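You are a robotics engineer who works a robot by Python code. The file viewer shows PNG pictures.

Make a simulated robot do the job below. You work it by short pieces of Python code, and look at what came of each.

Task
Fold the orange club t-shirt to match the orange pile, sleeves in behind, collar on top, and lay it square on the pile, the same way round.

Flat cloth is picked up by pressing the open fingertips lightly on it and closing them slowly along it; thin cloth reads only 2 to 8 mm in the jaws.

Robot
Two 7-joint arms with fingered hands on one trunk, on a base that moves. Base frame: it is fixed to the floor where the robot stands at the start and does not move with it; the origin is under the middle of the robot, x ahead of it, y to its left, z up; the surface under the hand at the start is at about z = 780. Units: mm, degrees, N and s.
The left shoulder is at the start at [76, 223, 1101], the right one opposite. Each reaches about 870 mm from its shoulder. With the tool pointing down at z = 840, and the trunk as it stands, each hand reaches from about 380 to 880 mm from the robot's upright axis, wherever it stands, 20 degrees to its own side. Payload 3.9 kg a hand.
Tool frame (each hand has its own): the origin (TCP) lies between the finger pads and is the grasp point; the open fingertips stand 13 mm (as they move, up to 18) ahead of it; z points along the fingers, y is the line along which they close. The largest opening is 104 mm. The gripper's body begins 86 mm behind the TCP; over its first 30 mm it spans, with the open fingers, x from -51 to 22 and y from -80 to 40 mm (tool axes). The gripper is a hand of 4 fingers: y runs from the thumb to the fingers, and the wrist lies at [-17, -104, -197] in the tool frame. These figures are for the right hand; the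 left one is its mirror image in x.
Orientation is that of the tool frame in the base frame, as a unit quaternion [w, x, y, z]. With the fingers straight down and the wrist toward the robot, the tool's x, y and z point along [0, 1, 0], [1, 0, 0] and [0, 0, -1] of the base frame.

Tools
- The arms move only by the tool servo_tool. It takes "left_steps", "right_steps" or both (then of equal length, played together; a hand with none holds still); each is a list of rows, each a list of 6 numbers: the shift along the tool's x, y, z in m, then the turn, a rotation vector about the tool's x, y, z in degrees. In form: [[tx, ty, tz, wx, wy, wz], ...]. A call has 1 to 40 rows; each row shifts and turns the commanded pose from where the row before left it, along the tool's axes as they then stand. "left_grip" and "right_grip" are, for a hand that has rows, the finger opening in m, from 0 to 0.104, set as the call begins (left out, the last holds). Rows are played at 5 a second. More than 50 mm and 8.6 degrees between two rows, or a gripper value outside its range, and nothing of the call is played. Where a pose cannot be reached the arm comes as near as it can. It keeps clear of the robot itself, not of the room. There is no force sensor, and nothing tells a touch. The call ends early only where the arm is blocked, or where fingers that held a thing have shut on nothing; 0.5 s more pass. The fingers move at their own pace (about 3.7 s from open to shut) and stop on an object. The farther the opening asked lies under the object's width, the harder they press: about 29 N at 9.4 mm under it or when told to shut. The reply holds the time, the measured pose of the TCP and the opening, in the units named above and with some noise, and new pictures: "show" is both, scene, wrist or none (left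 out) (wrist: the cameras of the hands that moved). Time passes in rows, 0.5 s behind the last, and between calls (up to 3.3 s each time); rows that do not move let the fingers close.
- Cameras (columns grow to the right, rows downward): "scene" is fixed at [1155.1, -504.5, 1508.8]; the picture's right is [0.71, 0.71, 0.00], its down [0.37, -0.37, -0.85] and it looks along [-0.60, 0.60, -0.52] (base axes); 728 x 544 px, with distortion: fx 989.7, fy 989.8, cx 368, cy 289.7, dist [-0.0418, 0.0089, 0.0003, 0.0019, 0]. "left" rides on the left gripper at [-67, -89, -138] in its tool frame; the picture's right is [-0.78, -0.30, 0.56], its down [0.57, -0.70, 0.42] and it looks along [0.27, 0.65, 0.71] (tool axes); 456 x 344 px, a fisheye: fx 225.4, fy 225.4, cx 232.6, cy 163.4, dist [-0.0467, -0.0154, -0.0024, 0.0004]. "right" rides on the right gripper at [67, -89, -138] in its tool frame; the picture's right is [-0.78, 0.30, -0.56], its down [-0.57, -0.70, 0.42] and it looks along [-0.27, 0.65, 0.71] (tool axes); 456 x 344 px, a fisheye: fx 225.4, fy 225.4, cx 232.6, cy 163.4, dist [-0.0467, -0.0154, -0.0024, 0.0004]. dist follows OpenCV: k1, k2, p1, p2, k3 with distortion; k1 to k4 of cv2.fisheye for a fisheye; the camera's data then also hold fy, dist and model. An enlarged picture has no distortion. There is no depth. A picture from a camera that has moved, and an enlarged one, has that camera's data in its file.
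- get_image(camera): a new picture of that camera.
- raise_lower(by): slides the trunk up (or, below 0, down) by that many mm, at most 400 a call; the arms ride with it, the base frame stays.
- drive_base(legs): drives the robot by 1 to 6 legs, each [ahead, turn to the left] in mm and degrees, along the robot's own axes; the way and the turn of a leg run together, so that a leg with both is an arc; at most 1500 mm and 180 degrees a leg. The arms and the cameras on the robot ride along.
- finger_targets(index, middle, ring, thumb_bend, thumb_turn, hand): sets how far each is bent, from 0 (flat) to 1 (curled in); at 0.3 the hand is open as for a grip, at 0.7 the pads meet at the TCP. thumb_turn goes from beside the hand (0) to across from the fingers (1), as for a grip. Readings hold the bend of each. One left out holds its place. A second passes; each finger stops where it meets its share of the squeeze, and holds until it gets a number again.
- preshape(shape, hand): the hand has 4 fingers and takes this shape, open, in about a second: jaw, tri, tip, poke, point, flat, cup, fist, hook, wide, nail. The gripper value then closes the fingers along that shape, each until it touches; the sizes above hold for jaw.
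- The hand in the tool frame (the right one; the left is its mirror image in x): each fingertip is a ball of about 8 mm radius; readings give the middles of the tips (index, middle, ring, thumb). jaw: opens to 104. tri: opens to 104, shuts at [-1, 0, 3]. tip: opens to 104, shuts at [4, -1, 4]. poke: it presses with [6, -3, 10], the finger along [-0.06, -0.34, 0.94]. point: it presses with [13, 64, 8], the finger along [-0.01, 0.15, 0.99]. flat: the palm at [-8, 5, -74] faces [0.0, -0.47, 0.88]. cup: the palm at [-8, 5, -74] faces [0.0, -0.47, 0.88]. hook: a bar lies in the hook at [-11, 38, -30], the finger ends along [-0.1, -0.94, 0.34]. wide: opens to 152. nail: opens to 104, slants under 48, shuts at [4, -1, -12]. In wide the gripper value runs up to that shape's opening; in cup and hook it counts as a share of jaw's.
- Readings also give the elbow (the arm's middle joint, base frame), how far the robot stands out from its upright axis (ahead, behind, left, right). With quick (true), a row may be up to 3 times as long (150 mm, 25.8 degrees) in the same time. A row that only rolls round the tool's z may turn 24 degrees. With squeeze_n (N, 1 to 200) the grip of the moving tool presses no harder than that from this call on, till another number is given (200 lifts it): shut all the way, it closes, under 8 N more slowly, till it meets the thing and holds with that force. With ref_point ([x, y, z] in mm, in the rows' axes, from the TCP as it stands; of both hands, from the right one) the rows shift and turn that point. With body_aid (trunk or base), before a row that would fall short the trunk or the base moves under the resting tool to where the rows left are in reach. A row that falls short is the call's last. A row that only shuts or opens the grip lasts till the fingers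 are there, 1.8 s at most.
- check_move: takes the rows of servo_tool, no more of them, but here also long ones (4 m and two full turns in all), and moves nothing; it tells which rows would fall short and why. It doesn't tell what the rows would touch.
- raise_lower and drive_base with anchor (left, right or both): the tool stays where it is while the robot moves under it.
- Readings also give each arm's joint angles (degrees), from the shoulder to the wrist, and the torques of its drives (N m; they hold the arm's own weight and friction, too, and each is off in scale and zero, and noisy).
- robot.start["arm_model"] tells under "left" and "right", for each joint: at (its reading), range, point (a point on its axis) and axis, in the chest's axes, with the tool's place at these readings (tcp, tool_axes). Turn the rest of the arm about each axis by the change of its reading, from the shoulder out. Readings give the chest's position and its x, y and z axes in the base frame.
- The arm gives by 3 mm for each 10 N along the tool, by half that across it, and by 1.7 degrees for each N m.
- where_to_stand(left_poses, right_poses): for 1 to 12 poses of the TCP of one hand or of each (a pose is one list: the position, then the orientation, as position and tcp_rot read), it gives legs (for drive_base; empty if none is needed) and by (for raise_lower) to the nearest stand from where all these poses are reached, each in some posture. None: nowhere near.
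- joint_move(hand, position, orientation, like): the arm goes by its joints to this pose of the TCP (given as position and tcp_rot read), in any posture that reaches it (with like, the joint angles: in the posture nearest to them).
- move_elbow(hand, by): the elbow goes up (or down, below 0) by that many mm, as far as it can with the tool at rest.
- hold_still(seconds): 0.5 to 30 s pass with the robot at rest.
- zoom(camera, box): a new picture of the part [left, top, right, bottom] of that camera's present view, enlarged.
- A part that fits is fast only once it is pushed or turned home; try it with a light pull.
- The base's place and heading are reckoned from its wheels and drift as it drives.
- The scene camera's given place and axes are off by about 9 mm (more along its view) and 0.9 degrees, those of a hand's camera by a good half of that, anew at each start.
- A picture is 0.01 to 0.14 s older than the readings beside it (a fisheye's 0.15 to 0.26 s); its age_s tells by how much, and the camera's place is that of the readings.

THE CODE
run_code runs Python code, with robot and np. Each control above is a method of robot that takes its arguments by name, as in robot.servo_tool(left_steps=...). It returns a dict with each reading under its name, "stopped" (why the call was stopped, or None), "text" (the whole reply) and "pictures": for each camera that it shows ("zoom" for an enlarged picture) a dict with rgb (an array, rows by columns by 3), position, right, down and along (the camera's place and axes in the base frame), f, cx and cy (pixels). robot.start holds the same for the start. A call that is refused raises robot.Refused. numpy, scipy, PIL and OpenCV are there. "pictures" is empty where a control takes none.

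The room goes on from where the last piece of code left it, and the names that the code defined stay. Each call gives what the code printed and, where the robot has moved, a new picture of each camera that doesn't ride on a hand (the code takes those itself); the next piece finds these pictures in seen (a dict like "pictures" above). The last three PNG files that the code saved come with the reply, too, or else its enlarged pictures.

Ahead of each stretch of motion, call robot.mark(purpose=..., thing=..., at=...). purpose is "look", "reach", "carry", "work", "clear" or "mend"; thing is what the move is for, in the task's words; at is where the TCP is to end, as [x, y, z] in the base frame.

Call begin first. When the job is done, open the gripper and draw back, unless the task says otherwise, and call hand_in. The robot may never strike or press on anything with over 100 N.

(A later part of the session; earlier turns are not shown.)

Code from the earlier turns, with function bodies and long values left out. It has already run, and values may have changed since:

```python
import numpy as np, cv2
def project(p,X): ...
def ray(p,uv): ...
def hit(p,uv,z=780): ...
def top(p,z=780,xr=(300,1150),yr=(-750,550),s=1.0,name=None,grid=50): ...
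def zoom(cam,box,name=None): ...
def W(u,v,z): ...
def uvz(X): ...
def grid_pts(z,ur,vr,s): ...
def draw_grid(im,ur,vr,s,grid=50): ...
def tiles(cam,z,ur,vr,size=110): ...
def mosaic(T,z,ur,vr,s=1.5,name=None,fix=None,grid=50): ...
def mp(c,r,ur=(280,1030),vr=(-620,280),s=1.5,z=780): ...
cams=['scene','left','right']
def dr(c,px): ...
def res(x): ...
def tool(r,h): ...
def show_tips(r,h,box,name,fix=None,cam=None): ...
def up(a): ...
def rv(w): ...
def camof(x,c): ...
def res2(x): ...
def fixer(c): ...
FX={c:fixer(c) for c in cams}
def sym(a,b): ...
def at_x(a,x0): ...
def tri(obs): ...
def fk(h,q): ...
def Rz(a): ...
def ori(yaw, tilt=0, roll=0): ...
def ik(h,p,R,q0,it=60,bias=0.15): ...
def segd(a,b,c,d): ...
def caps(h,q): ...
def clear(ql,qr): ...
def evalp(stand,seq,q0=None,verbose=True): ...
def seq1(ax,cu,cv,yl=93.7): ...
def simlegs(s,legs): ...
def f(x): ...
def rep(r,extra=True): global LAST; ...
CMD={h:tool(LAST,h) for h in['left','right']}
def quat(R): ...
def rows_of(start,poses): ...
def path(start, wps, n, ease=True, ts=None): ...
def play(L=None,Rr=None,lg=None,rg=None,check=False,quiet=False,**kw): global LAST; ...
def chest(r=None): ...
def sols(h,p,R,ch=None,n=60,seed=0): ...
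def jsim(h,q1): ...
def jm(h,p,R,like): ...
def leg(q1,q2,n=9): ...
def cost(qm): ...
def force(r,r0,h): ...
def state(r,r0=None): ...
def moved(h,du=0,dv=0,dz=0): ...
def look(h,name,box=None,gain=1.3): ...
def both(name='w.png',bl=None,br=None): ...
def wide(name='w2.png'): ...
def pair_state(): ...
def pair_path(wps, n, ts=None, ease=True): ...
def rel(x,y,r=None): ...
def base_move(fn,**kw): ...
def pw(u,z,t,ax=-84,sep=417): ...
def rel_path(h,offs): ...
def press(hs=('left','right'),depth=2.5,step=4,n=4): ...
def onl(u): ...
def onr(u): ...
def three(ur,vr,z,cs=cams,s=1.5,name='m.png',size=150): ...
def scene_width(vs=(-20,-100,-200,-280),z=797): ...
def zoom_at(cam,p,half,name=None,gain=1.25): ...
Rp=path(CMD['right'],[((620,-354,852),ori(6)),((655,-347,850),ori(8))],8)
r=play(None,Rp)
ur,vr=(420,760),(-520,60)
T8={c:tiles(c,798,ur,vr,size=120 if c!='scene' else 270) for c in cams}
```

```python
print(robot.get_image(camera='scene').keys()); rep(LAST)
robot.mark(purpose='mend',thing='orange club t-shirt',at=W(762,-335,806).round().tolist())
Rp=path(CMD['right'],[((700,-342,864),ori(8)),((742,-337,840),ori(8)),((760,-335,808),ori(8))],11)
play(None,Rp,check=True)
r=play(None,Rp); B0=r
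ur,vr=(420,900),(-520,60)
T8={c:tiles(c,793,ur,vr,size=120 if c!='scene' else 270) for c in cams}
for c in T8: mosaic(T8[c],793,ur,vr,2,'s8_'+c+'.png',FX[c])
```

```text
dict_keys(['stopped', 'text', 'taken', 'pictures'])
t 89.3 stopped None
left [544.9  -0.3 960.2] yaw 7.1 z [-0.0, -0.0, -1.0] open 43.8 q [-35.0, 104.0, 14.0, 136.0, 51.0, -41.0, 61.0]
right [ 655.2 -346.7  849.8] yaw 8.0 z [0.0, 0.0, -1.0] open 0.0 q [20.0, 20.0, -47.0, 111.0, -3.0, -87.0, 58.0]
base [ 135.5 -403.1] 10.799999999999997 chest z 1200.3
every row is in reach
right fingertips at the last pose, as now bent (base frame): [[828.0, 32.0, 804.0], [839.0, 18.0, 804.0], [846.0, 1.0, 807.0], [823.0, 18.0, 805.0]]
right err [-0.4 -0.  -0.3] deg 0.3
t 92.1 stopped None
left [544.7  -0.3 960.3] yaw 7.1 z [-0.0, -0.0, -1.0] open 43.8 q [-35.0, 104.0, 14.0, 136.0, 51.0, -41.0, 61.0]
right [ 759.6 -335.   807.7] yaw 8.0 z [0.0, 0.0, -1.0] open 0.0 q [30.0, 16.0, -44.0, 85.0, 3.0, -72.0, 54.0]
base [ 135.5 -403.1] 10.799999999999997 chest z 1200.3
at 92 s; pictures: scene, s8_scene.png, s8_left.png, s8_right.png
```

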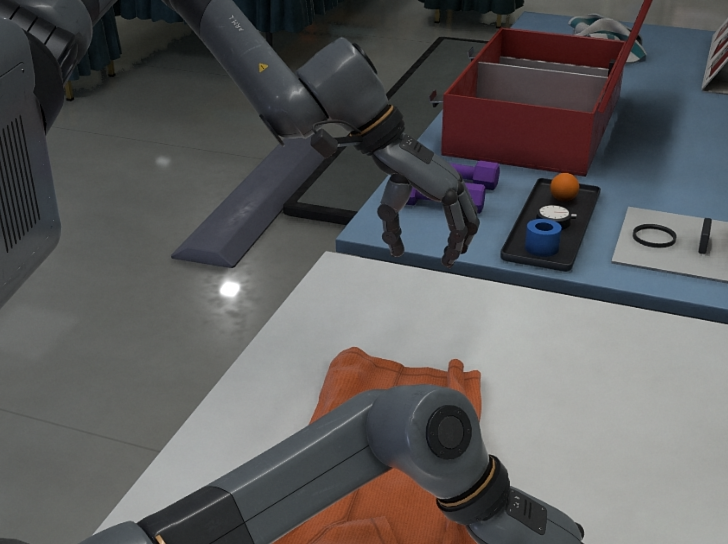

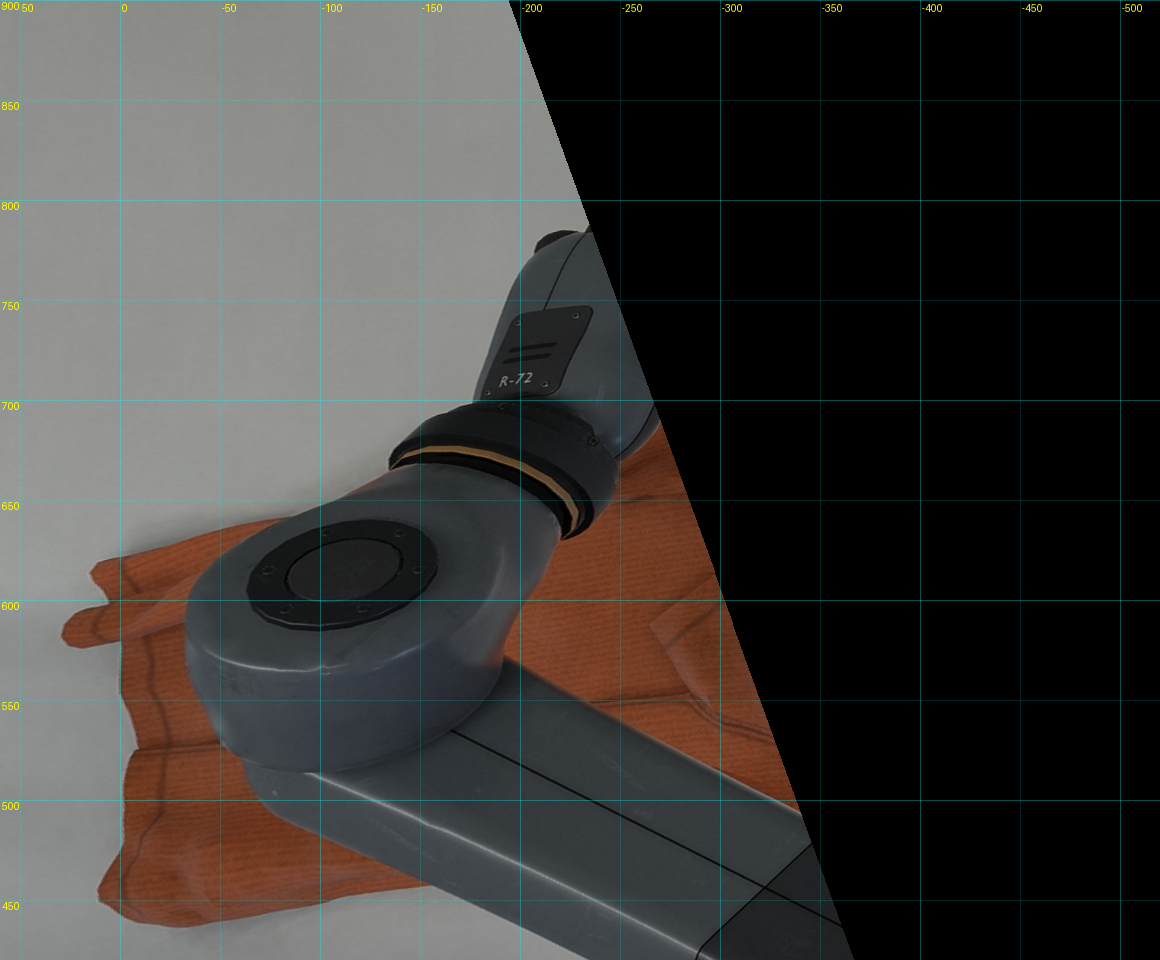

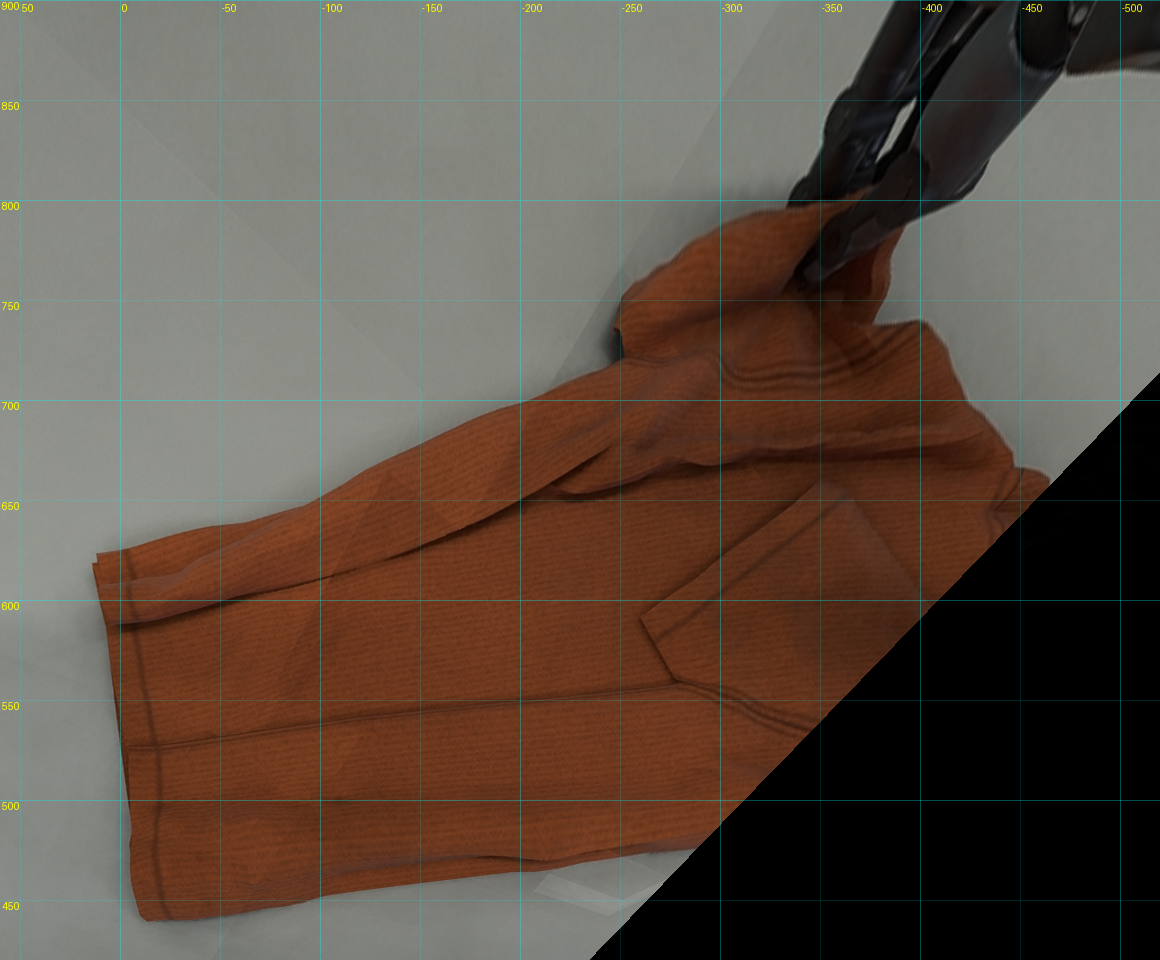

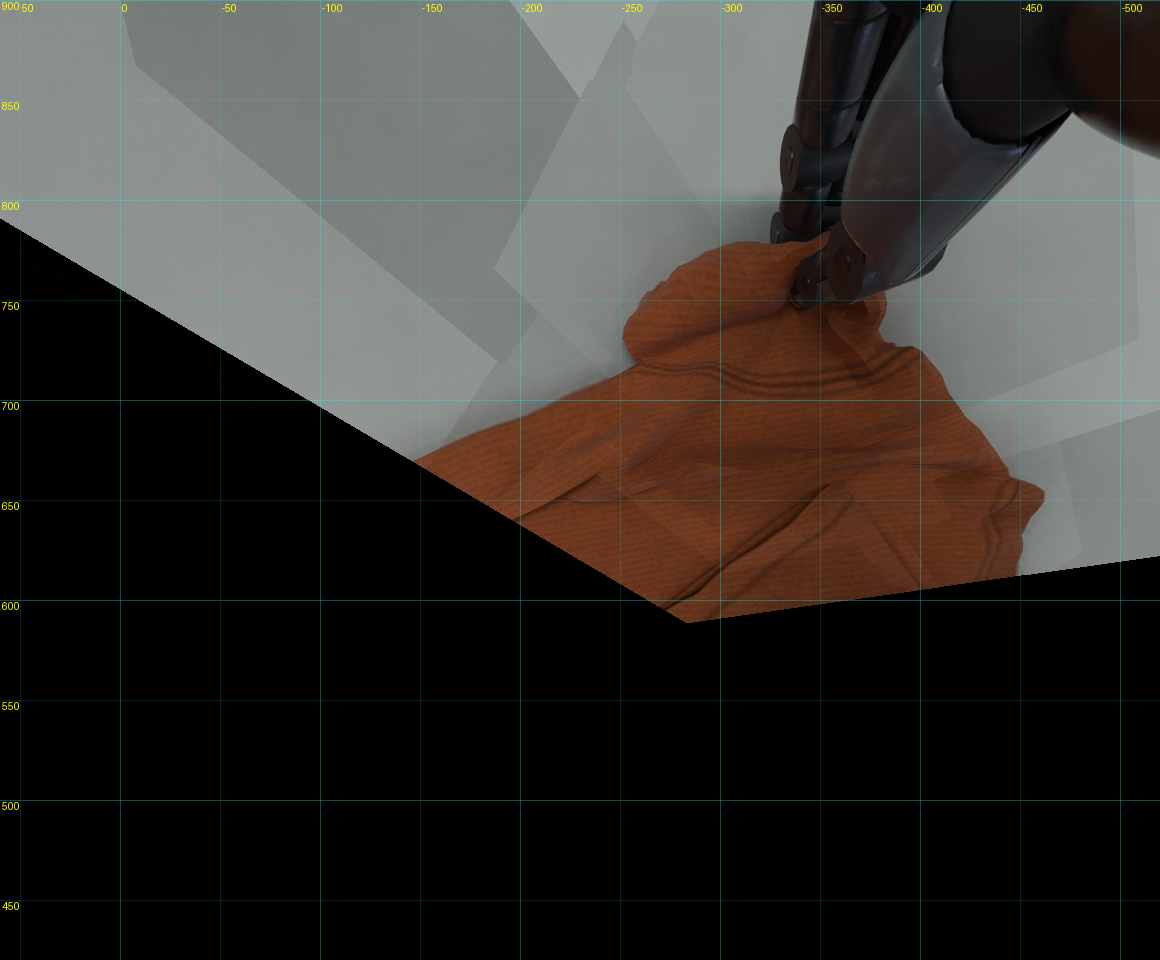

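```python
robot.mark(purpose='mend',thing='orange club t-shirt',at=W(822,-328,798).round().tolist())
Rp=path(CMD['right'],[((776,-334,806),ori(8)),((784,-333,799),ori(8))],5)
r=play(None,Rp,quiet=True); state(r,B0)
n_=np.array([np.cos(np.radians(8)),np.sin(np.radians(8))])
Rp=rel_path('right',[(*(n_*min(38,2.9*(i+0.5))),-1.0) for i in range(14)])
r=play(None,Rp,rg=76); state(r,B0)
T8={c:tiles(c,793,ur,vr,size=120) for c in['left','right']}
for c in T8: mosaic(T8[c],793,ur,vr,2,'s8_'+c+'.png',FX[c])
zz=zoom('right',[90,70,340,320],'zr.png')
```

```text
left z 960.2 cmd 960.0 open 43.8 tipz [956.2 956.8 960.3 957. ] bend [0.52, 0.53, 0.53, 0.53, 1.0] F [ 1.1 -0.1 -0.8]
right z 799.6 cmd 799.0 open 0.0 tipz [795.2 796.  799.  796.5] bend [0.7, 0.71, 0.72, 0.7, 1.0] F [-4.5 -1.9  2.6]
right err [0.  0.5 0.1] deg 0.3
t 96.7 stopped None
left [544.9  -0.4 960.2] yaw 7.1 z [-0.0, -0.0, -1.0] open 43.8 q [-35.0, 104.0, 14.0, 136.0, 51.0, -41.0, 61.0]
right [ 821.7 -327.2  798.1] yaw 8.0 z [0.0, 0.01, -1.0] open 74.9 q [40.0, 12.0, -43.0, 67.0, 8.0, -64.0, 53.0]
base [ 135.5 -403.1] 10.799999999999997 chest z 1200.6
left z 960.2 cmd 960.0 open 43.8 tipz [956.2 956.8 960.3 957. ] bend [0.52, 0.53, 0.53, 0.53, 1.0] F [ 0.3 -0.1 -0. ]
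right z 798.1 cmd 798.0 open 74.9 tipz [794.3 794.  797.3 794.9] bend [0.41, 0.41, 0.41, 0.41, 0.99] F [-3.7 -1.9  0.4]
at 97 s; pictures: scene, s8_left.png, s8_right.png, zr.png
```

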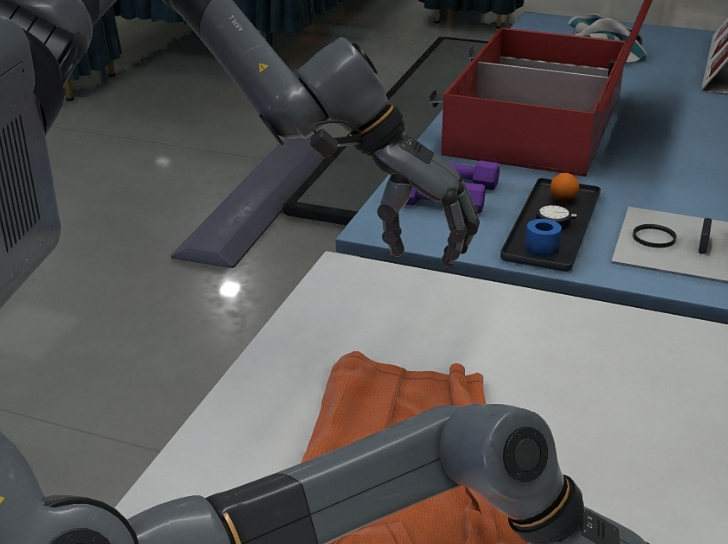

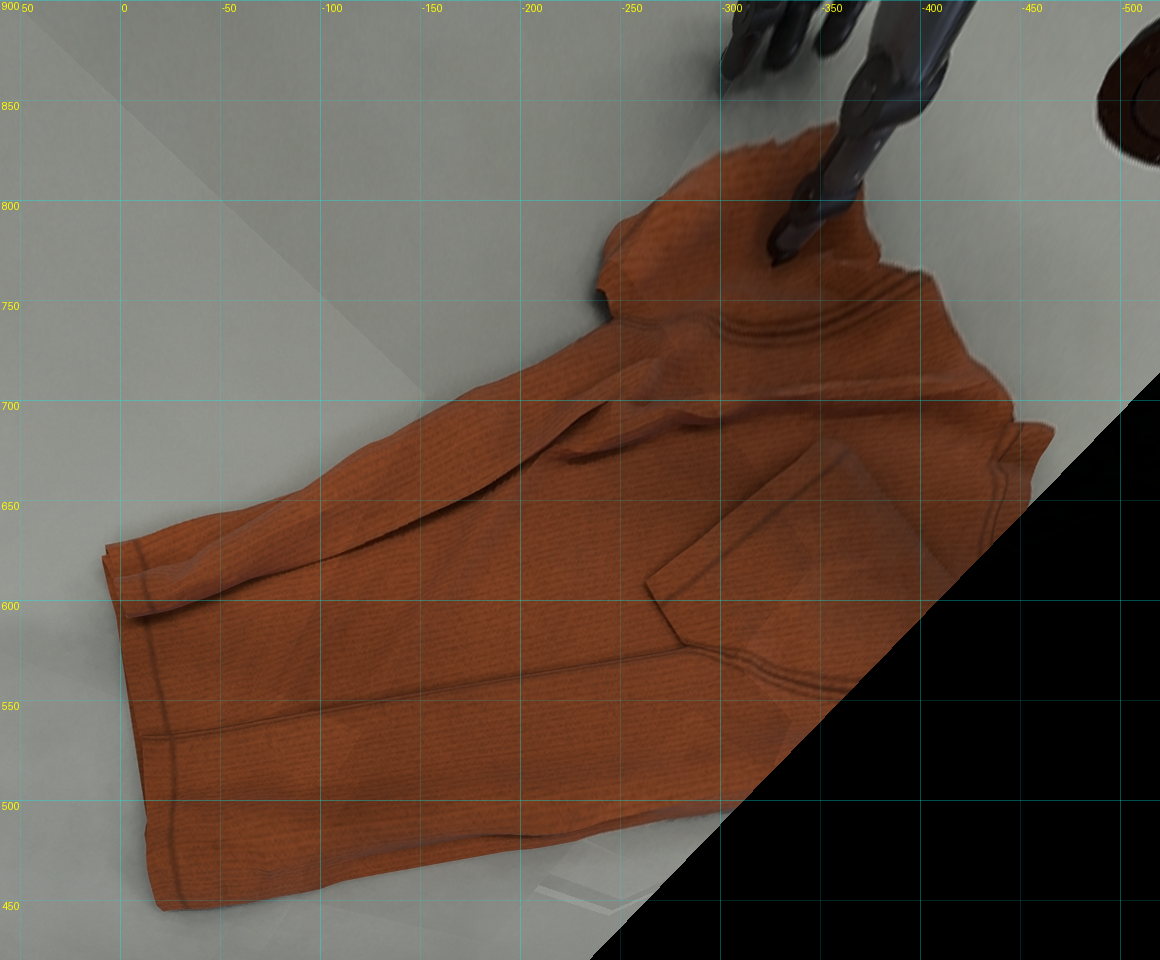

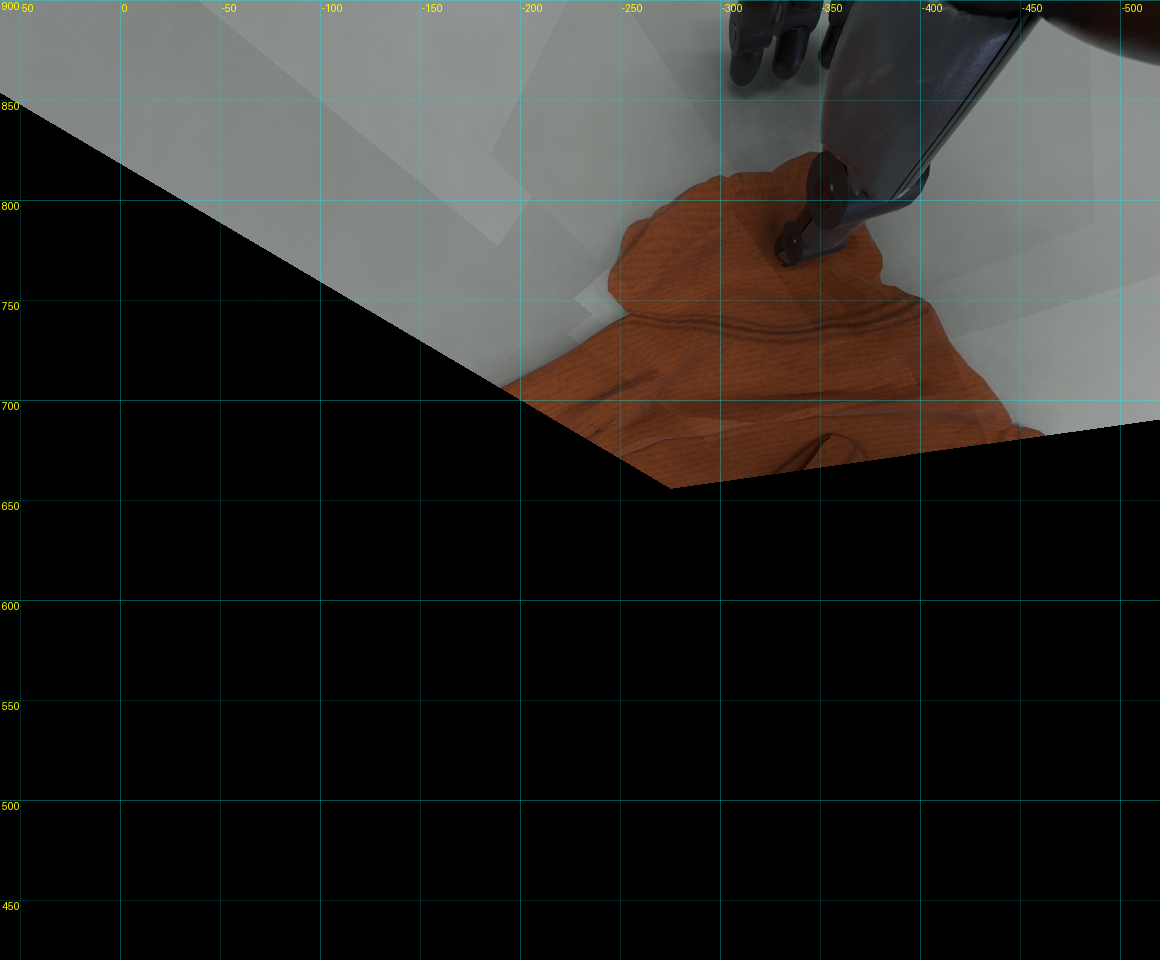

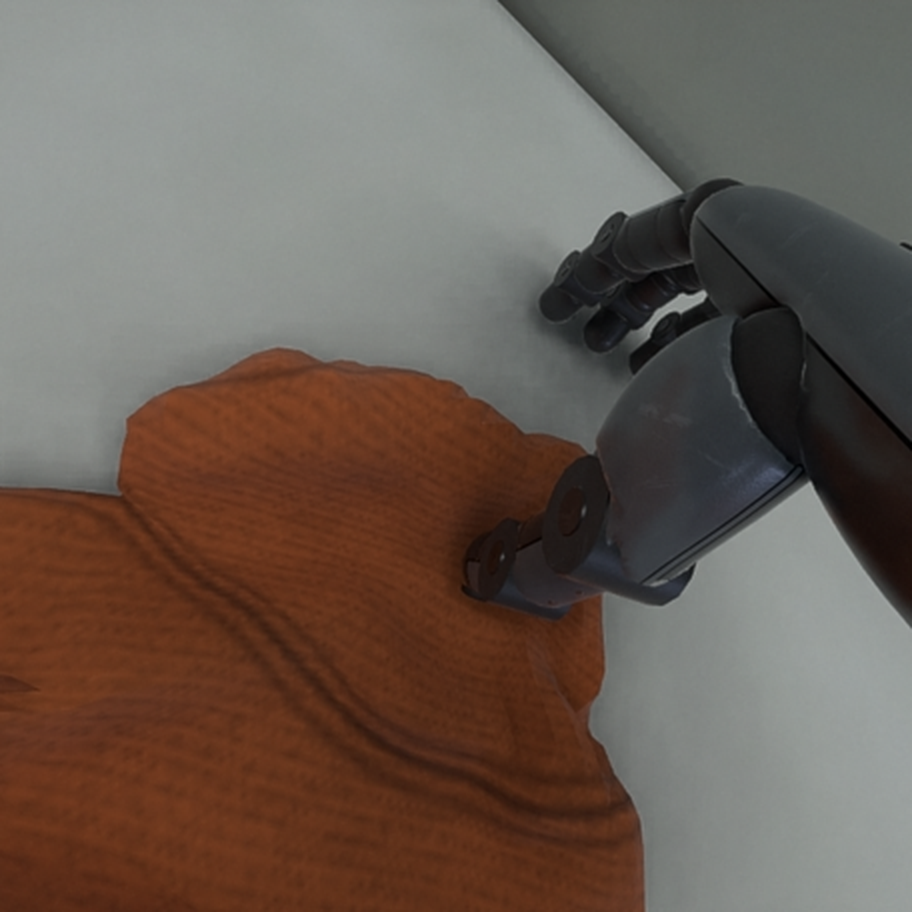

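```python
ZL=zoom_at('left',(790,-300,800),30,'zl.png',1.5); ZL2=zoom_at('left',(660,-230,800),70,'zl2.png',1.4); ZS=zoom_at('scene',(740,-230,800),90,'zs.png')
```

```text
at 97 s; pictures: zl.png, zl2.png, zs.png
```

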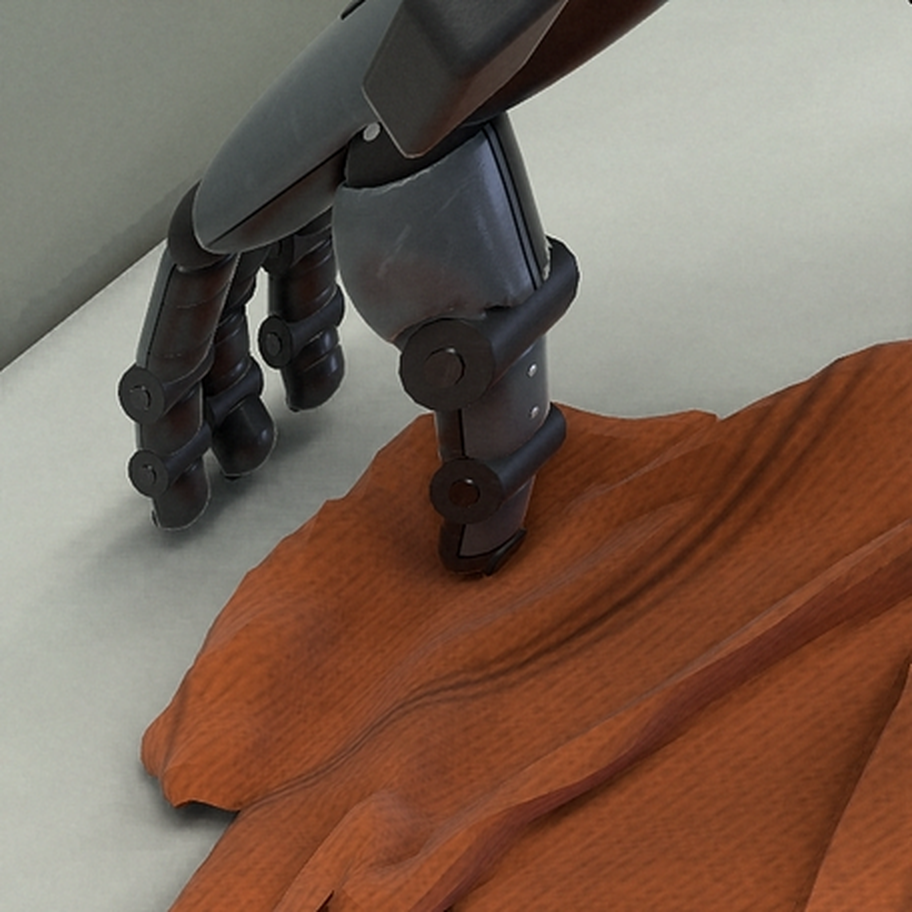

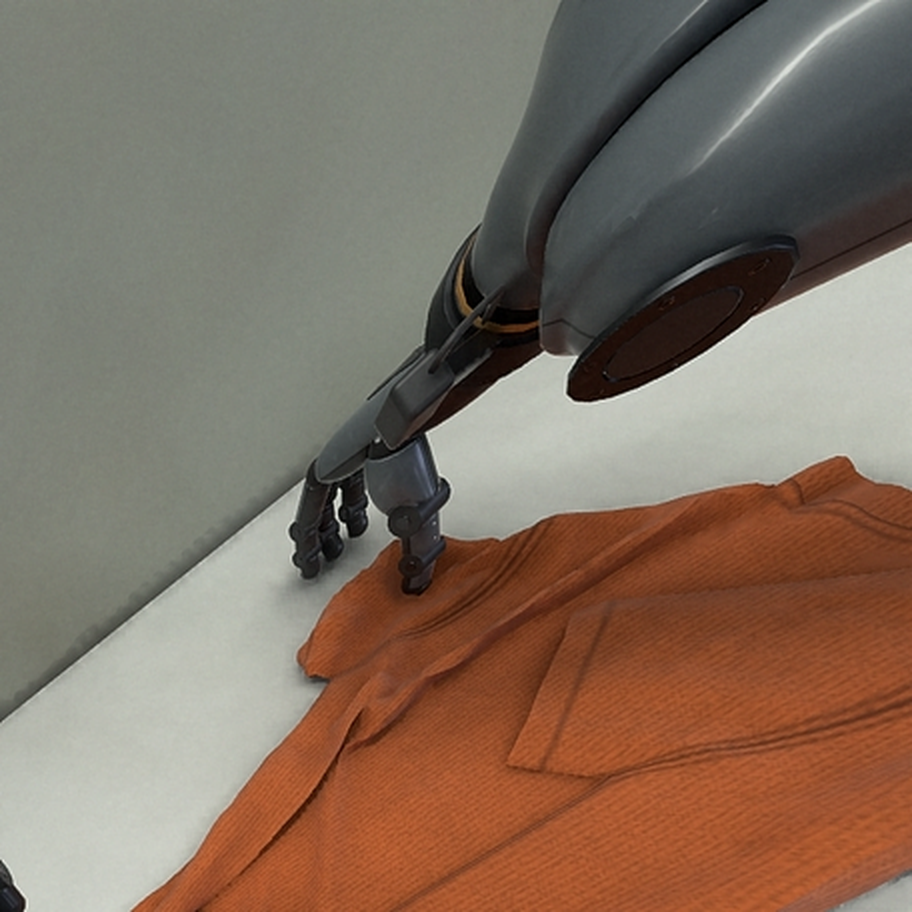

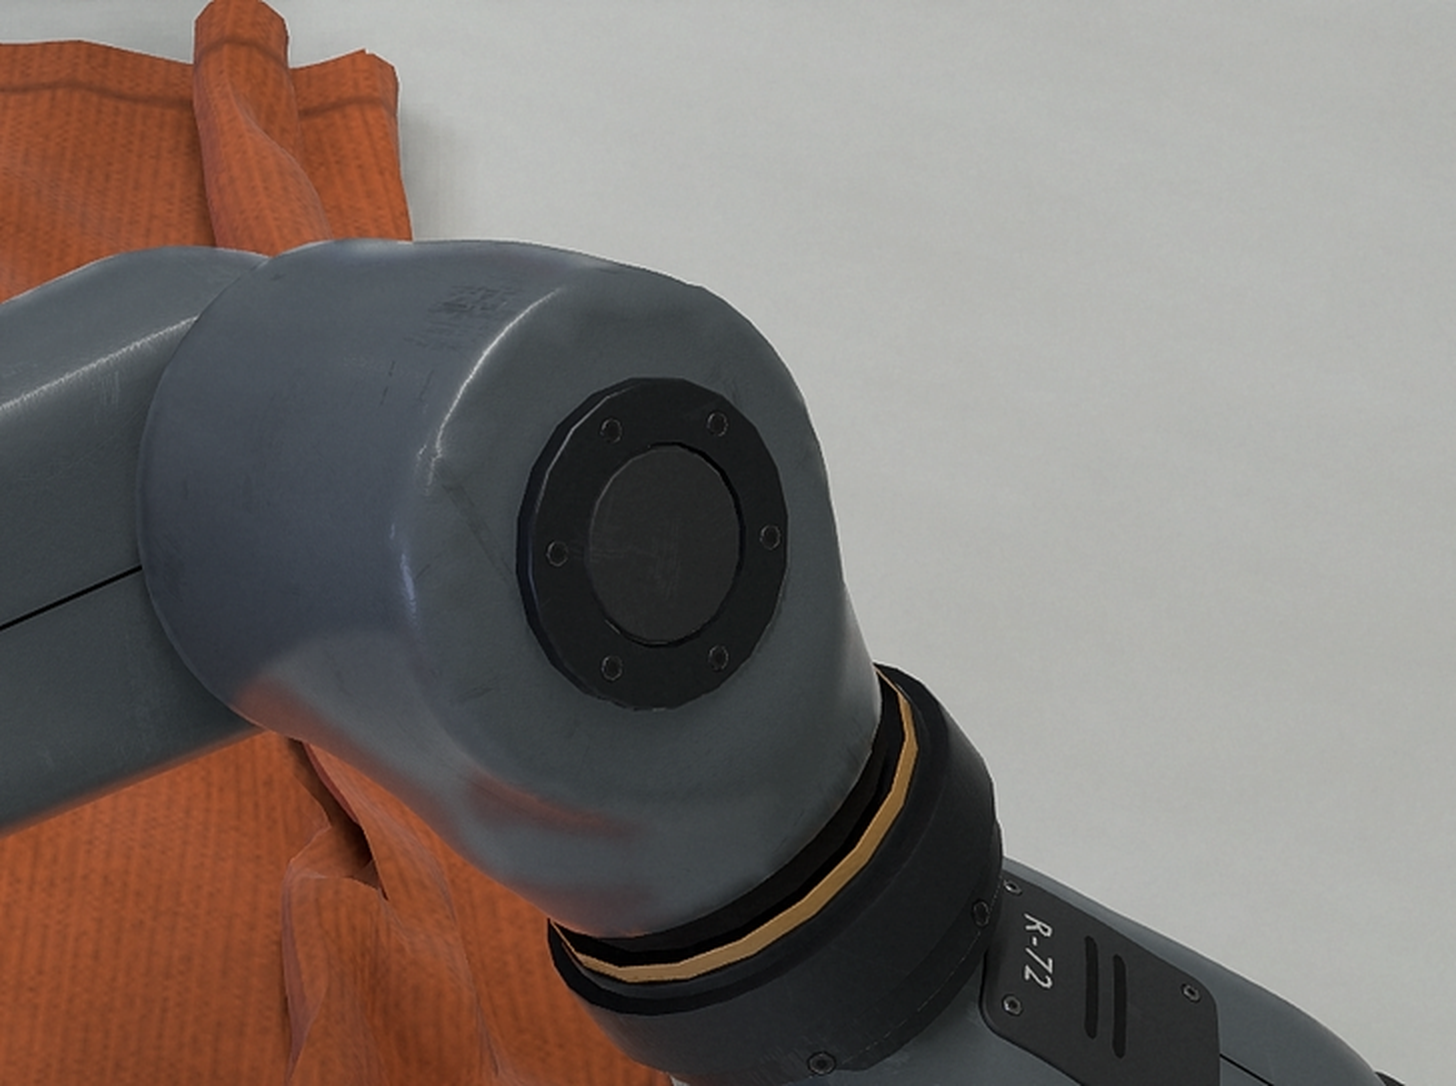

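```python
robot.mark(purpose='mend',thing='orange club t-shirt',at=W(808,-327,796).round().tolist())
Rp=path(CMD['right'],[((818,-327,810),ori(10)),((809,-327,809),ori(10)),((808,-327,795),ori(10))],10,ts=[0,.3,.75,1],ease=False)
r=play(None,Rp,rg=27,quiet=True); state(r,B0)
press(('right',),n=2)
r=play(None,rel_path('right',[(-min(i+1,5)*1.0,0,0) for i in range(7)]),rg=0,quiet=True); state(r,B0)
def onr(u): return -328+(u-803)*0.185
Rp=path(CMD['right'],[((785,onr(785),845),ori(10,5)),((745,onr(745),880),ori(10,12)),((700,onr(700),878),ori(10,22))],11)
r=play(None,Rp)
ur,vr=(420,820),(-520,60)
T9={c:tiles(c,796,ur,vr,size=120 if c!='scene' else 270) for c in cams}
for c in T9: mosaic(T9[c],796,ur,vr,2,'s8_'+c+'.png',FX[c])
```

```text
left z 960.4 cmd 960.0 open 43.8 tipz [956.4 957.  960.5 957.2] bend [0.52, 0.53, 0.53, 0.53, 1.0] F [ 0.2 -0.1  0.2]
right z 797.2 cmd 795.0 open 25.9 tipz [793.3 793.1 797.6 794.1] bend [0.59, 0.6, 0.6, 0.6, 1.0] F [-0.3  0.9  1.6]
left z 960.4 cmd 960.0 open 43.8 tipz [956.4 957.  960.5 957.2] bend [0.52, 0.53, 0.53, 0.53, 1.0] F [ 1.7 -0.4 -1.2]
right z 797.0 cmd 795.0 open 0.0 tipz [792.  792.2 795.6 794.1] bend [0.69, 0.71, 0.72, 0.7, 1.0] F [-0.6  0.7  2.2]
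right err [-0.9 -0.   0.3] deg 0.2
t 103.9 stopped None
left [544.9  -0.4 960.2] yaw 7.1 z [-0.0, -0.0, -1.0] open 43.8 q [-35.0, 105.0, 14.0, 136.0, 51.0, -41.0, 61.0]
right [ 699.1 -347.1  878.3] yaw 10.0 z [0.37, 0.07, -0.93] open 0.0 q [16.0, 24.0, -50.0, 110.0, -24.0, -69.0, 64.0]
base [ 135.5 -403.1] 10.799999999999997 chest z 1200.8
at 104 s; pictures: scene, s8_scene.png, s8_left.png, s8_right.png
```

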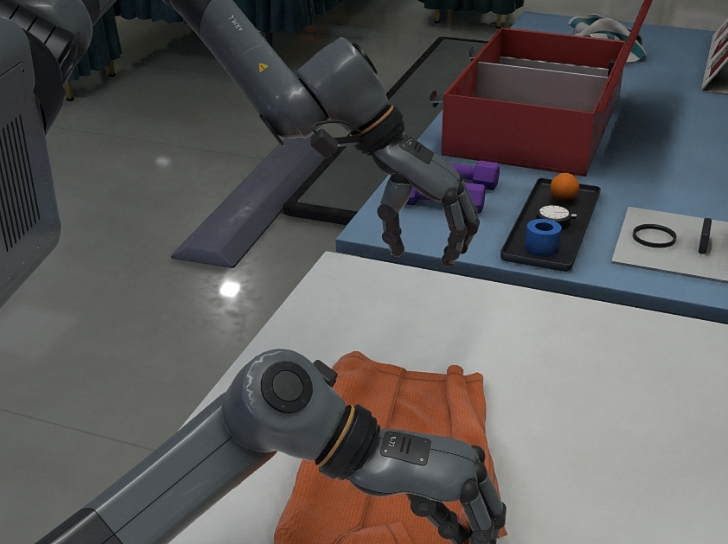

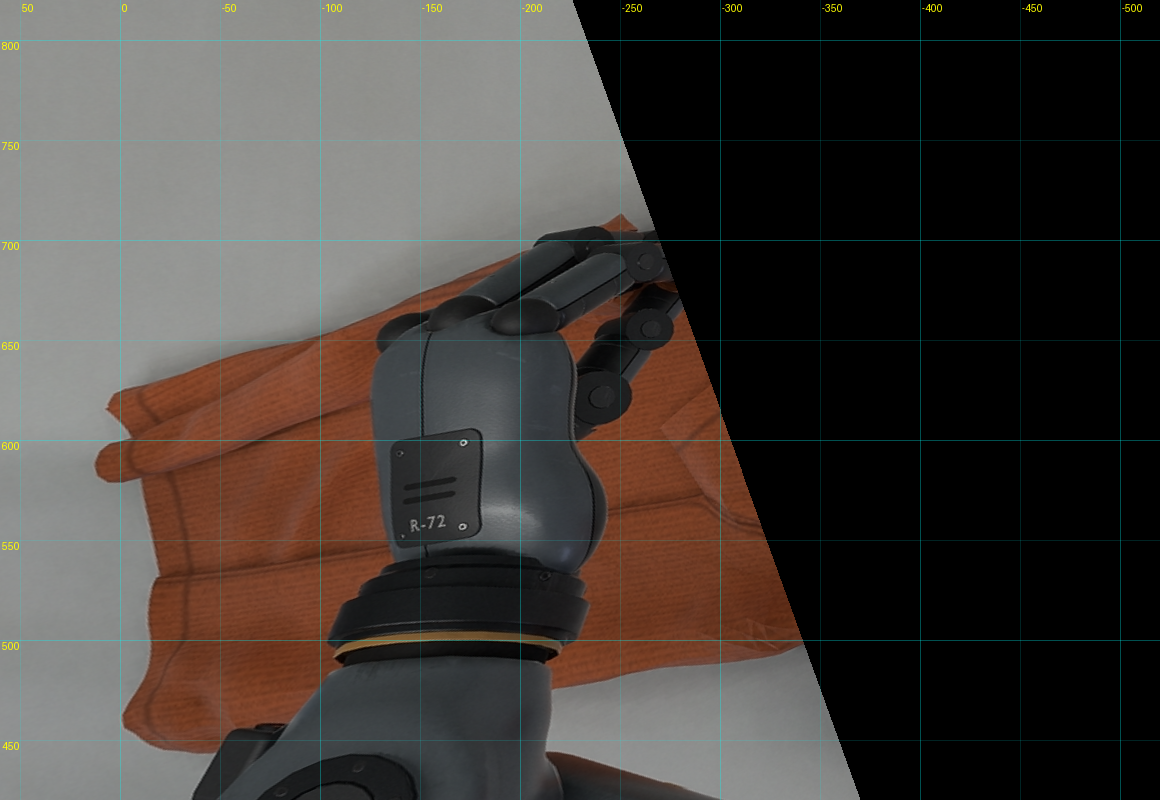

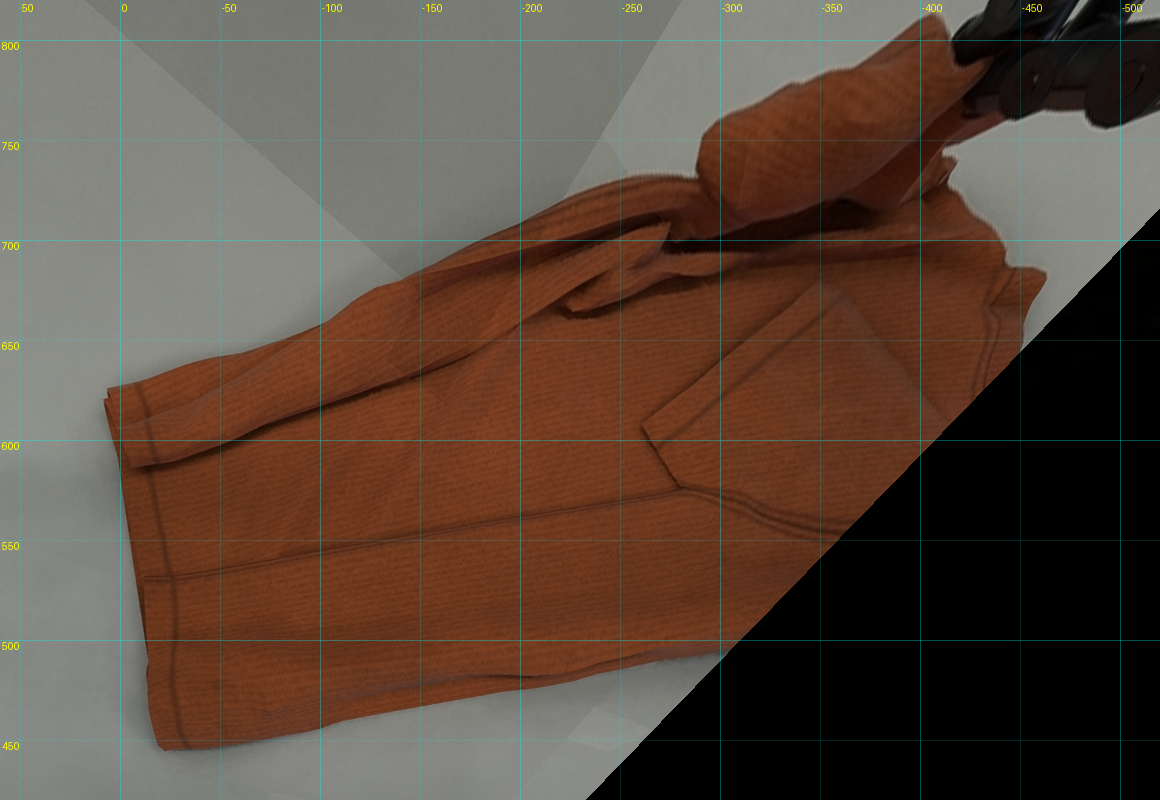

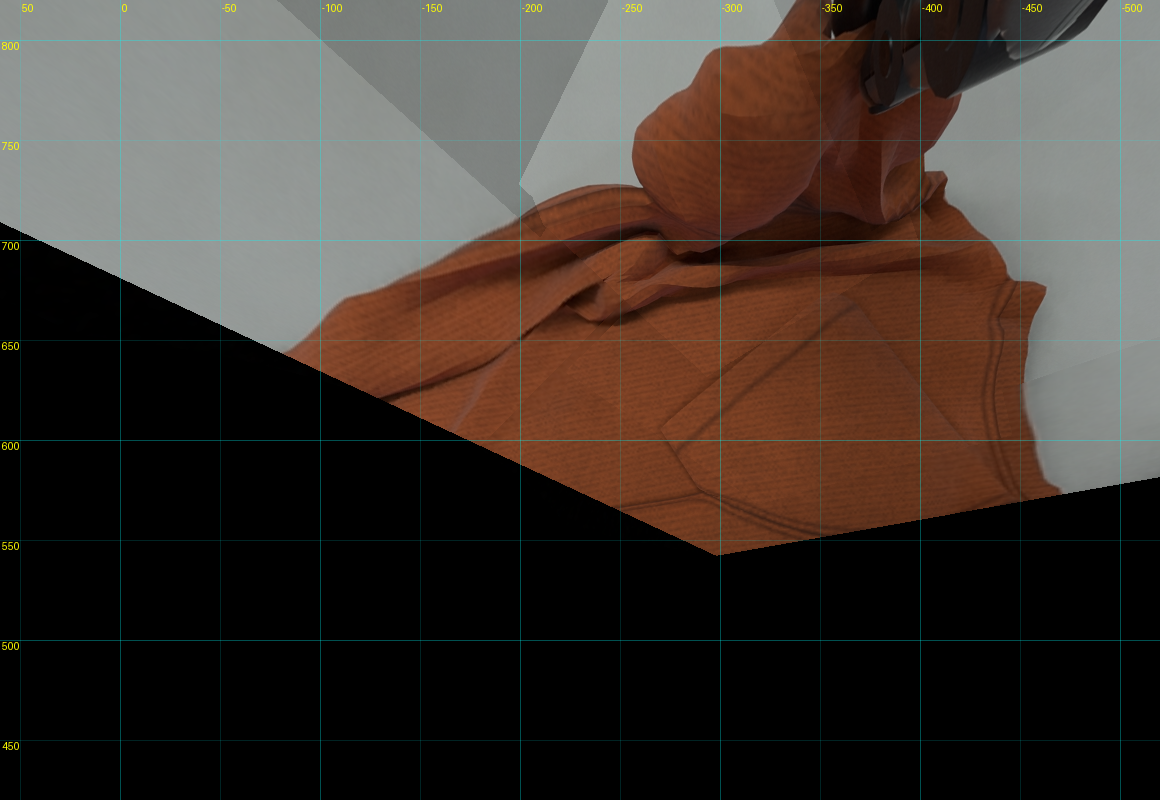

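```python
robot.mark(purpose='mend',thing='orange club t-shirt',at=W(640,-358,850).round().tolist())
Rp=path(CMD['right'],[((672,onr(672),872),ori(10,28)),((642,onr(642),856),ori(10,34))],6)
r=play(None,Rp)
T9={c:tiles(c,796,ur,vr,size=120 if c!='scene' else 270) for c in cams}
for c in ['scene','left']: mosaic(T9[c],796,ur,vr,2,'s8_'+c+'.png',FX[c])
ZL=zoom_at('left',(670,-330,810),48,'zl.png',1.5)
```

```text
right err [-0.5  0.2  0. ] deg 0.4
t 105.7 stopped None
left [544.8  -0.5 960.3] yaw 7.1 z [-0.0, -0.0, -1.0] open 43.8 q [-35.0, 104.0, 14.0, 136.0, 51.0, -41.0, 61.0]
right [ 641.5 -357.6  856. ] yaw 9.6 z [0.55, 0.1, -0.83] open 0.0 q [5.0, 29.0, -56.0, 111.0, -50.0, -62.0, 81.0]
base [ 135.5 -403.1] 10.799999999999997 chest z 1200.5
at 106 s; pictures: scene, s8_scene.png, s8_left.png, zl.png
```

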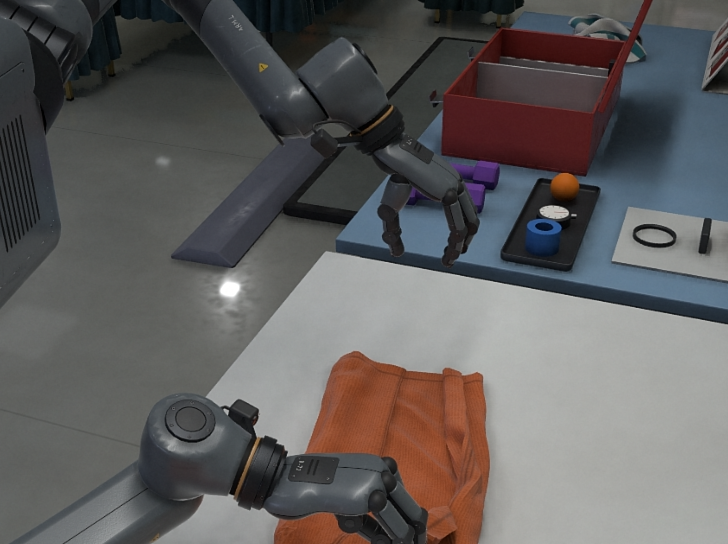

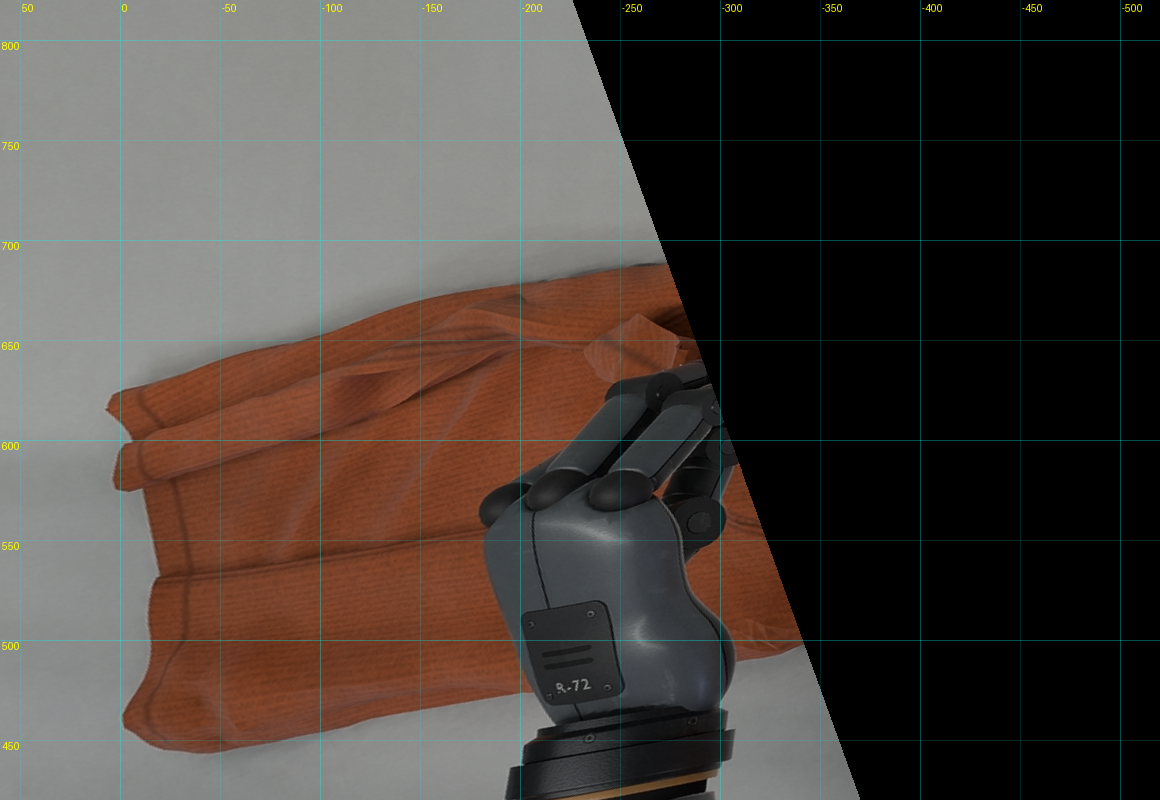

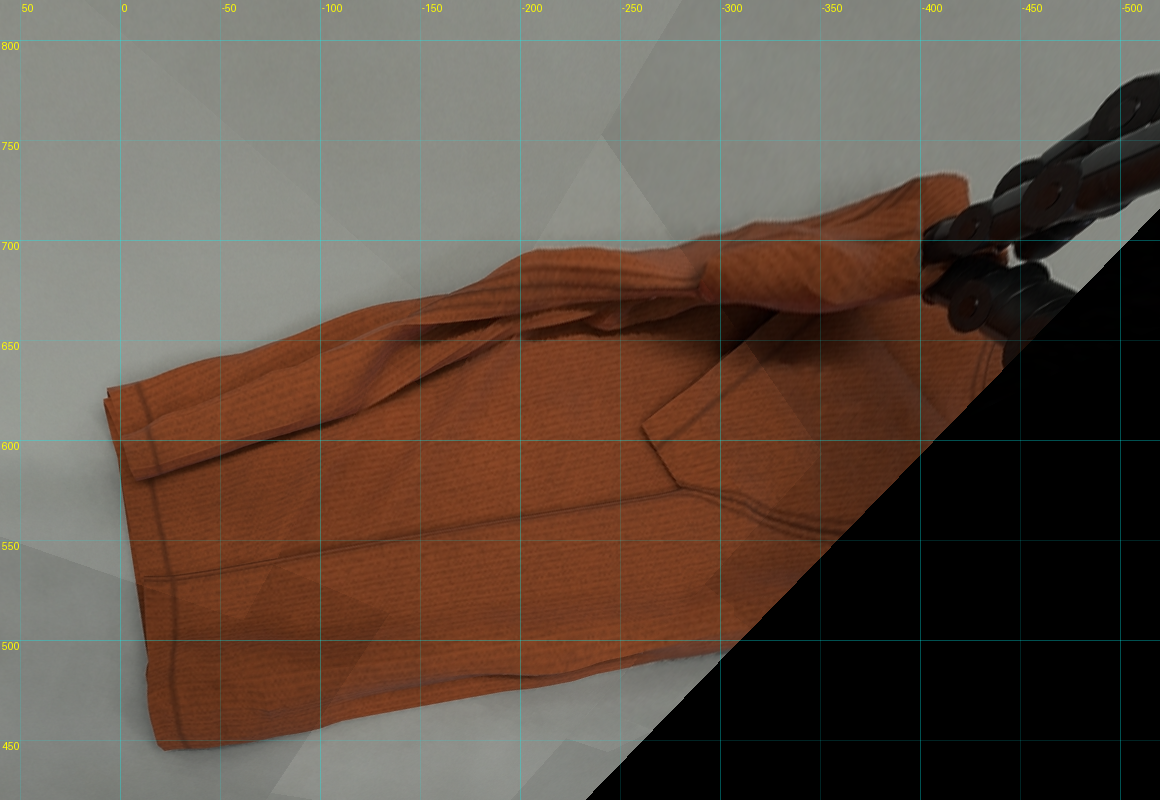

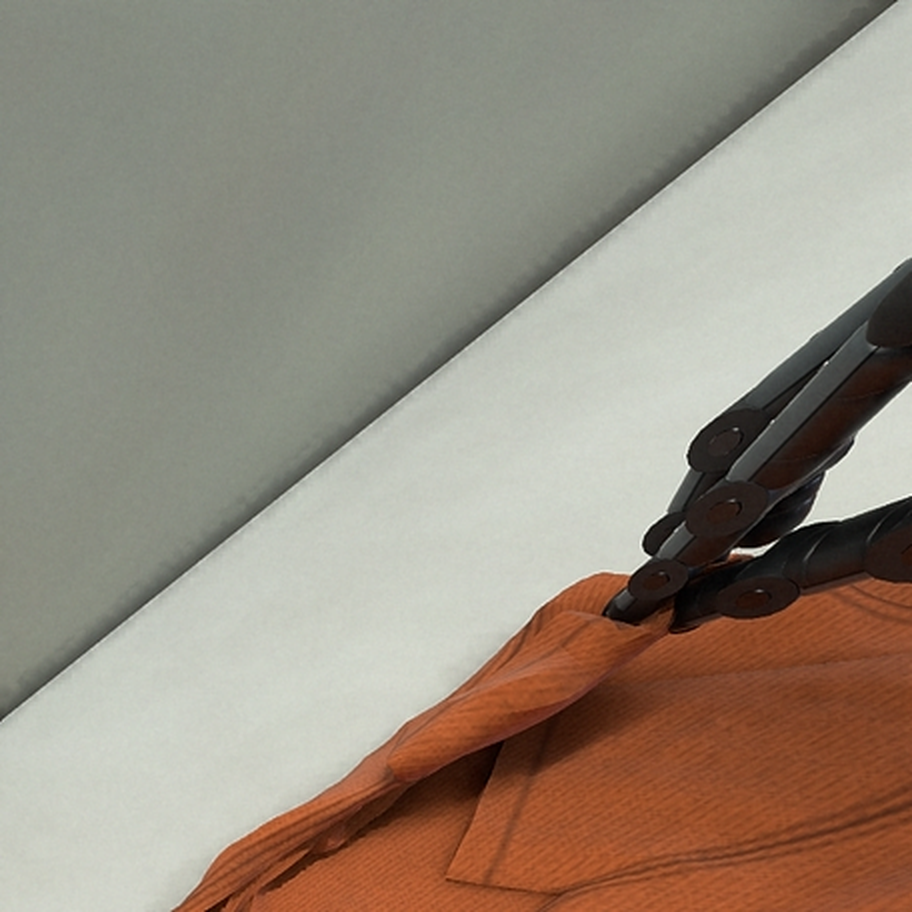

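```python
robot.mark(purpose='mend',thing='orange club t-shirt',at=W(618,-362,828).round().tolist())
Rp=path(CMD['right'],[((618,onr(618)+2,828),ori(10,38))],5)
r=play(None,Rp); scene_width((-100,-150,-200,-250,-270))
ZL=zoom_at('left',(660,-330,810),48,'zl.png',1.5); ZS=zoom_at('scene',(620,-230,800),100,'zs.png')
```

```text
right err [-0.3  0.5 -0.3] deg 0.1
t 107.4 stopped None
left [544.9  -0.4 960.2] yaw 7.1 z [-0.0, -0.0, -1.0] open 43.8 q [-35.0, 104.0, 14.0, 136.0, 51.0, -41.0, 61.0]
right [ 617.7 -359.8  827.7] yaw 10.1 z [0.61, 0.11, -0.79] open 0.0 q [1.0, 30.0, -59.0, 107.0, -61.0, -60.0, 91.0]
base [ 135.5 -403.1] 10.799999999999997 chest z 1200.5
-100 652.5 455.0
-150 669.0 465.5
-200 677.0 474.5
-250 682.0 568.5
-270 686.0 404.0
at 107 s; pictures: scene, zl.png, zs.png
```

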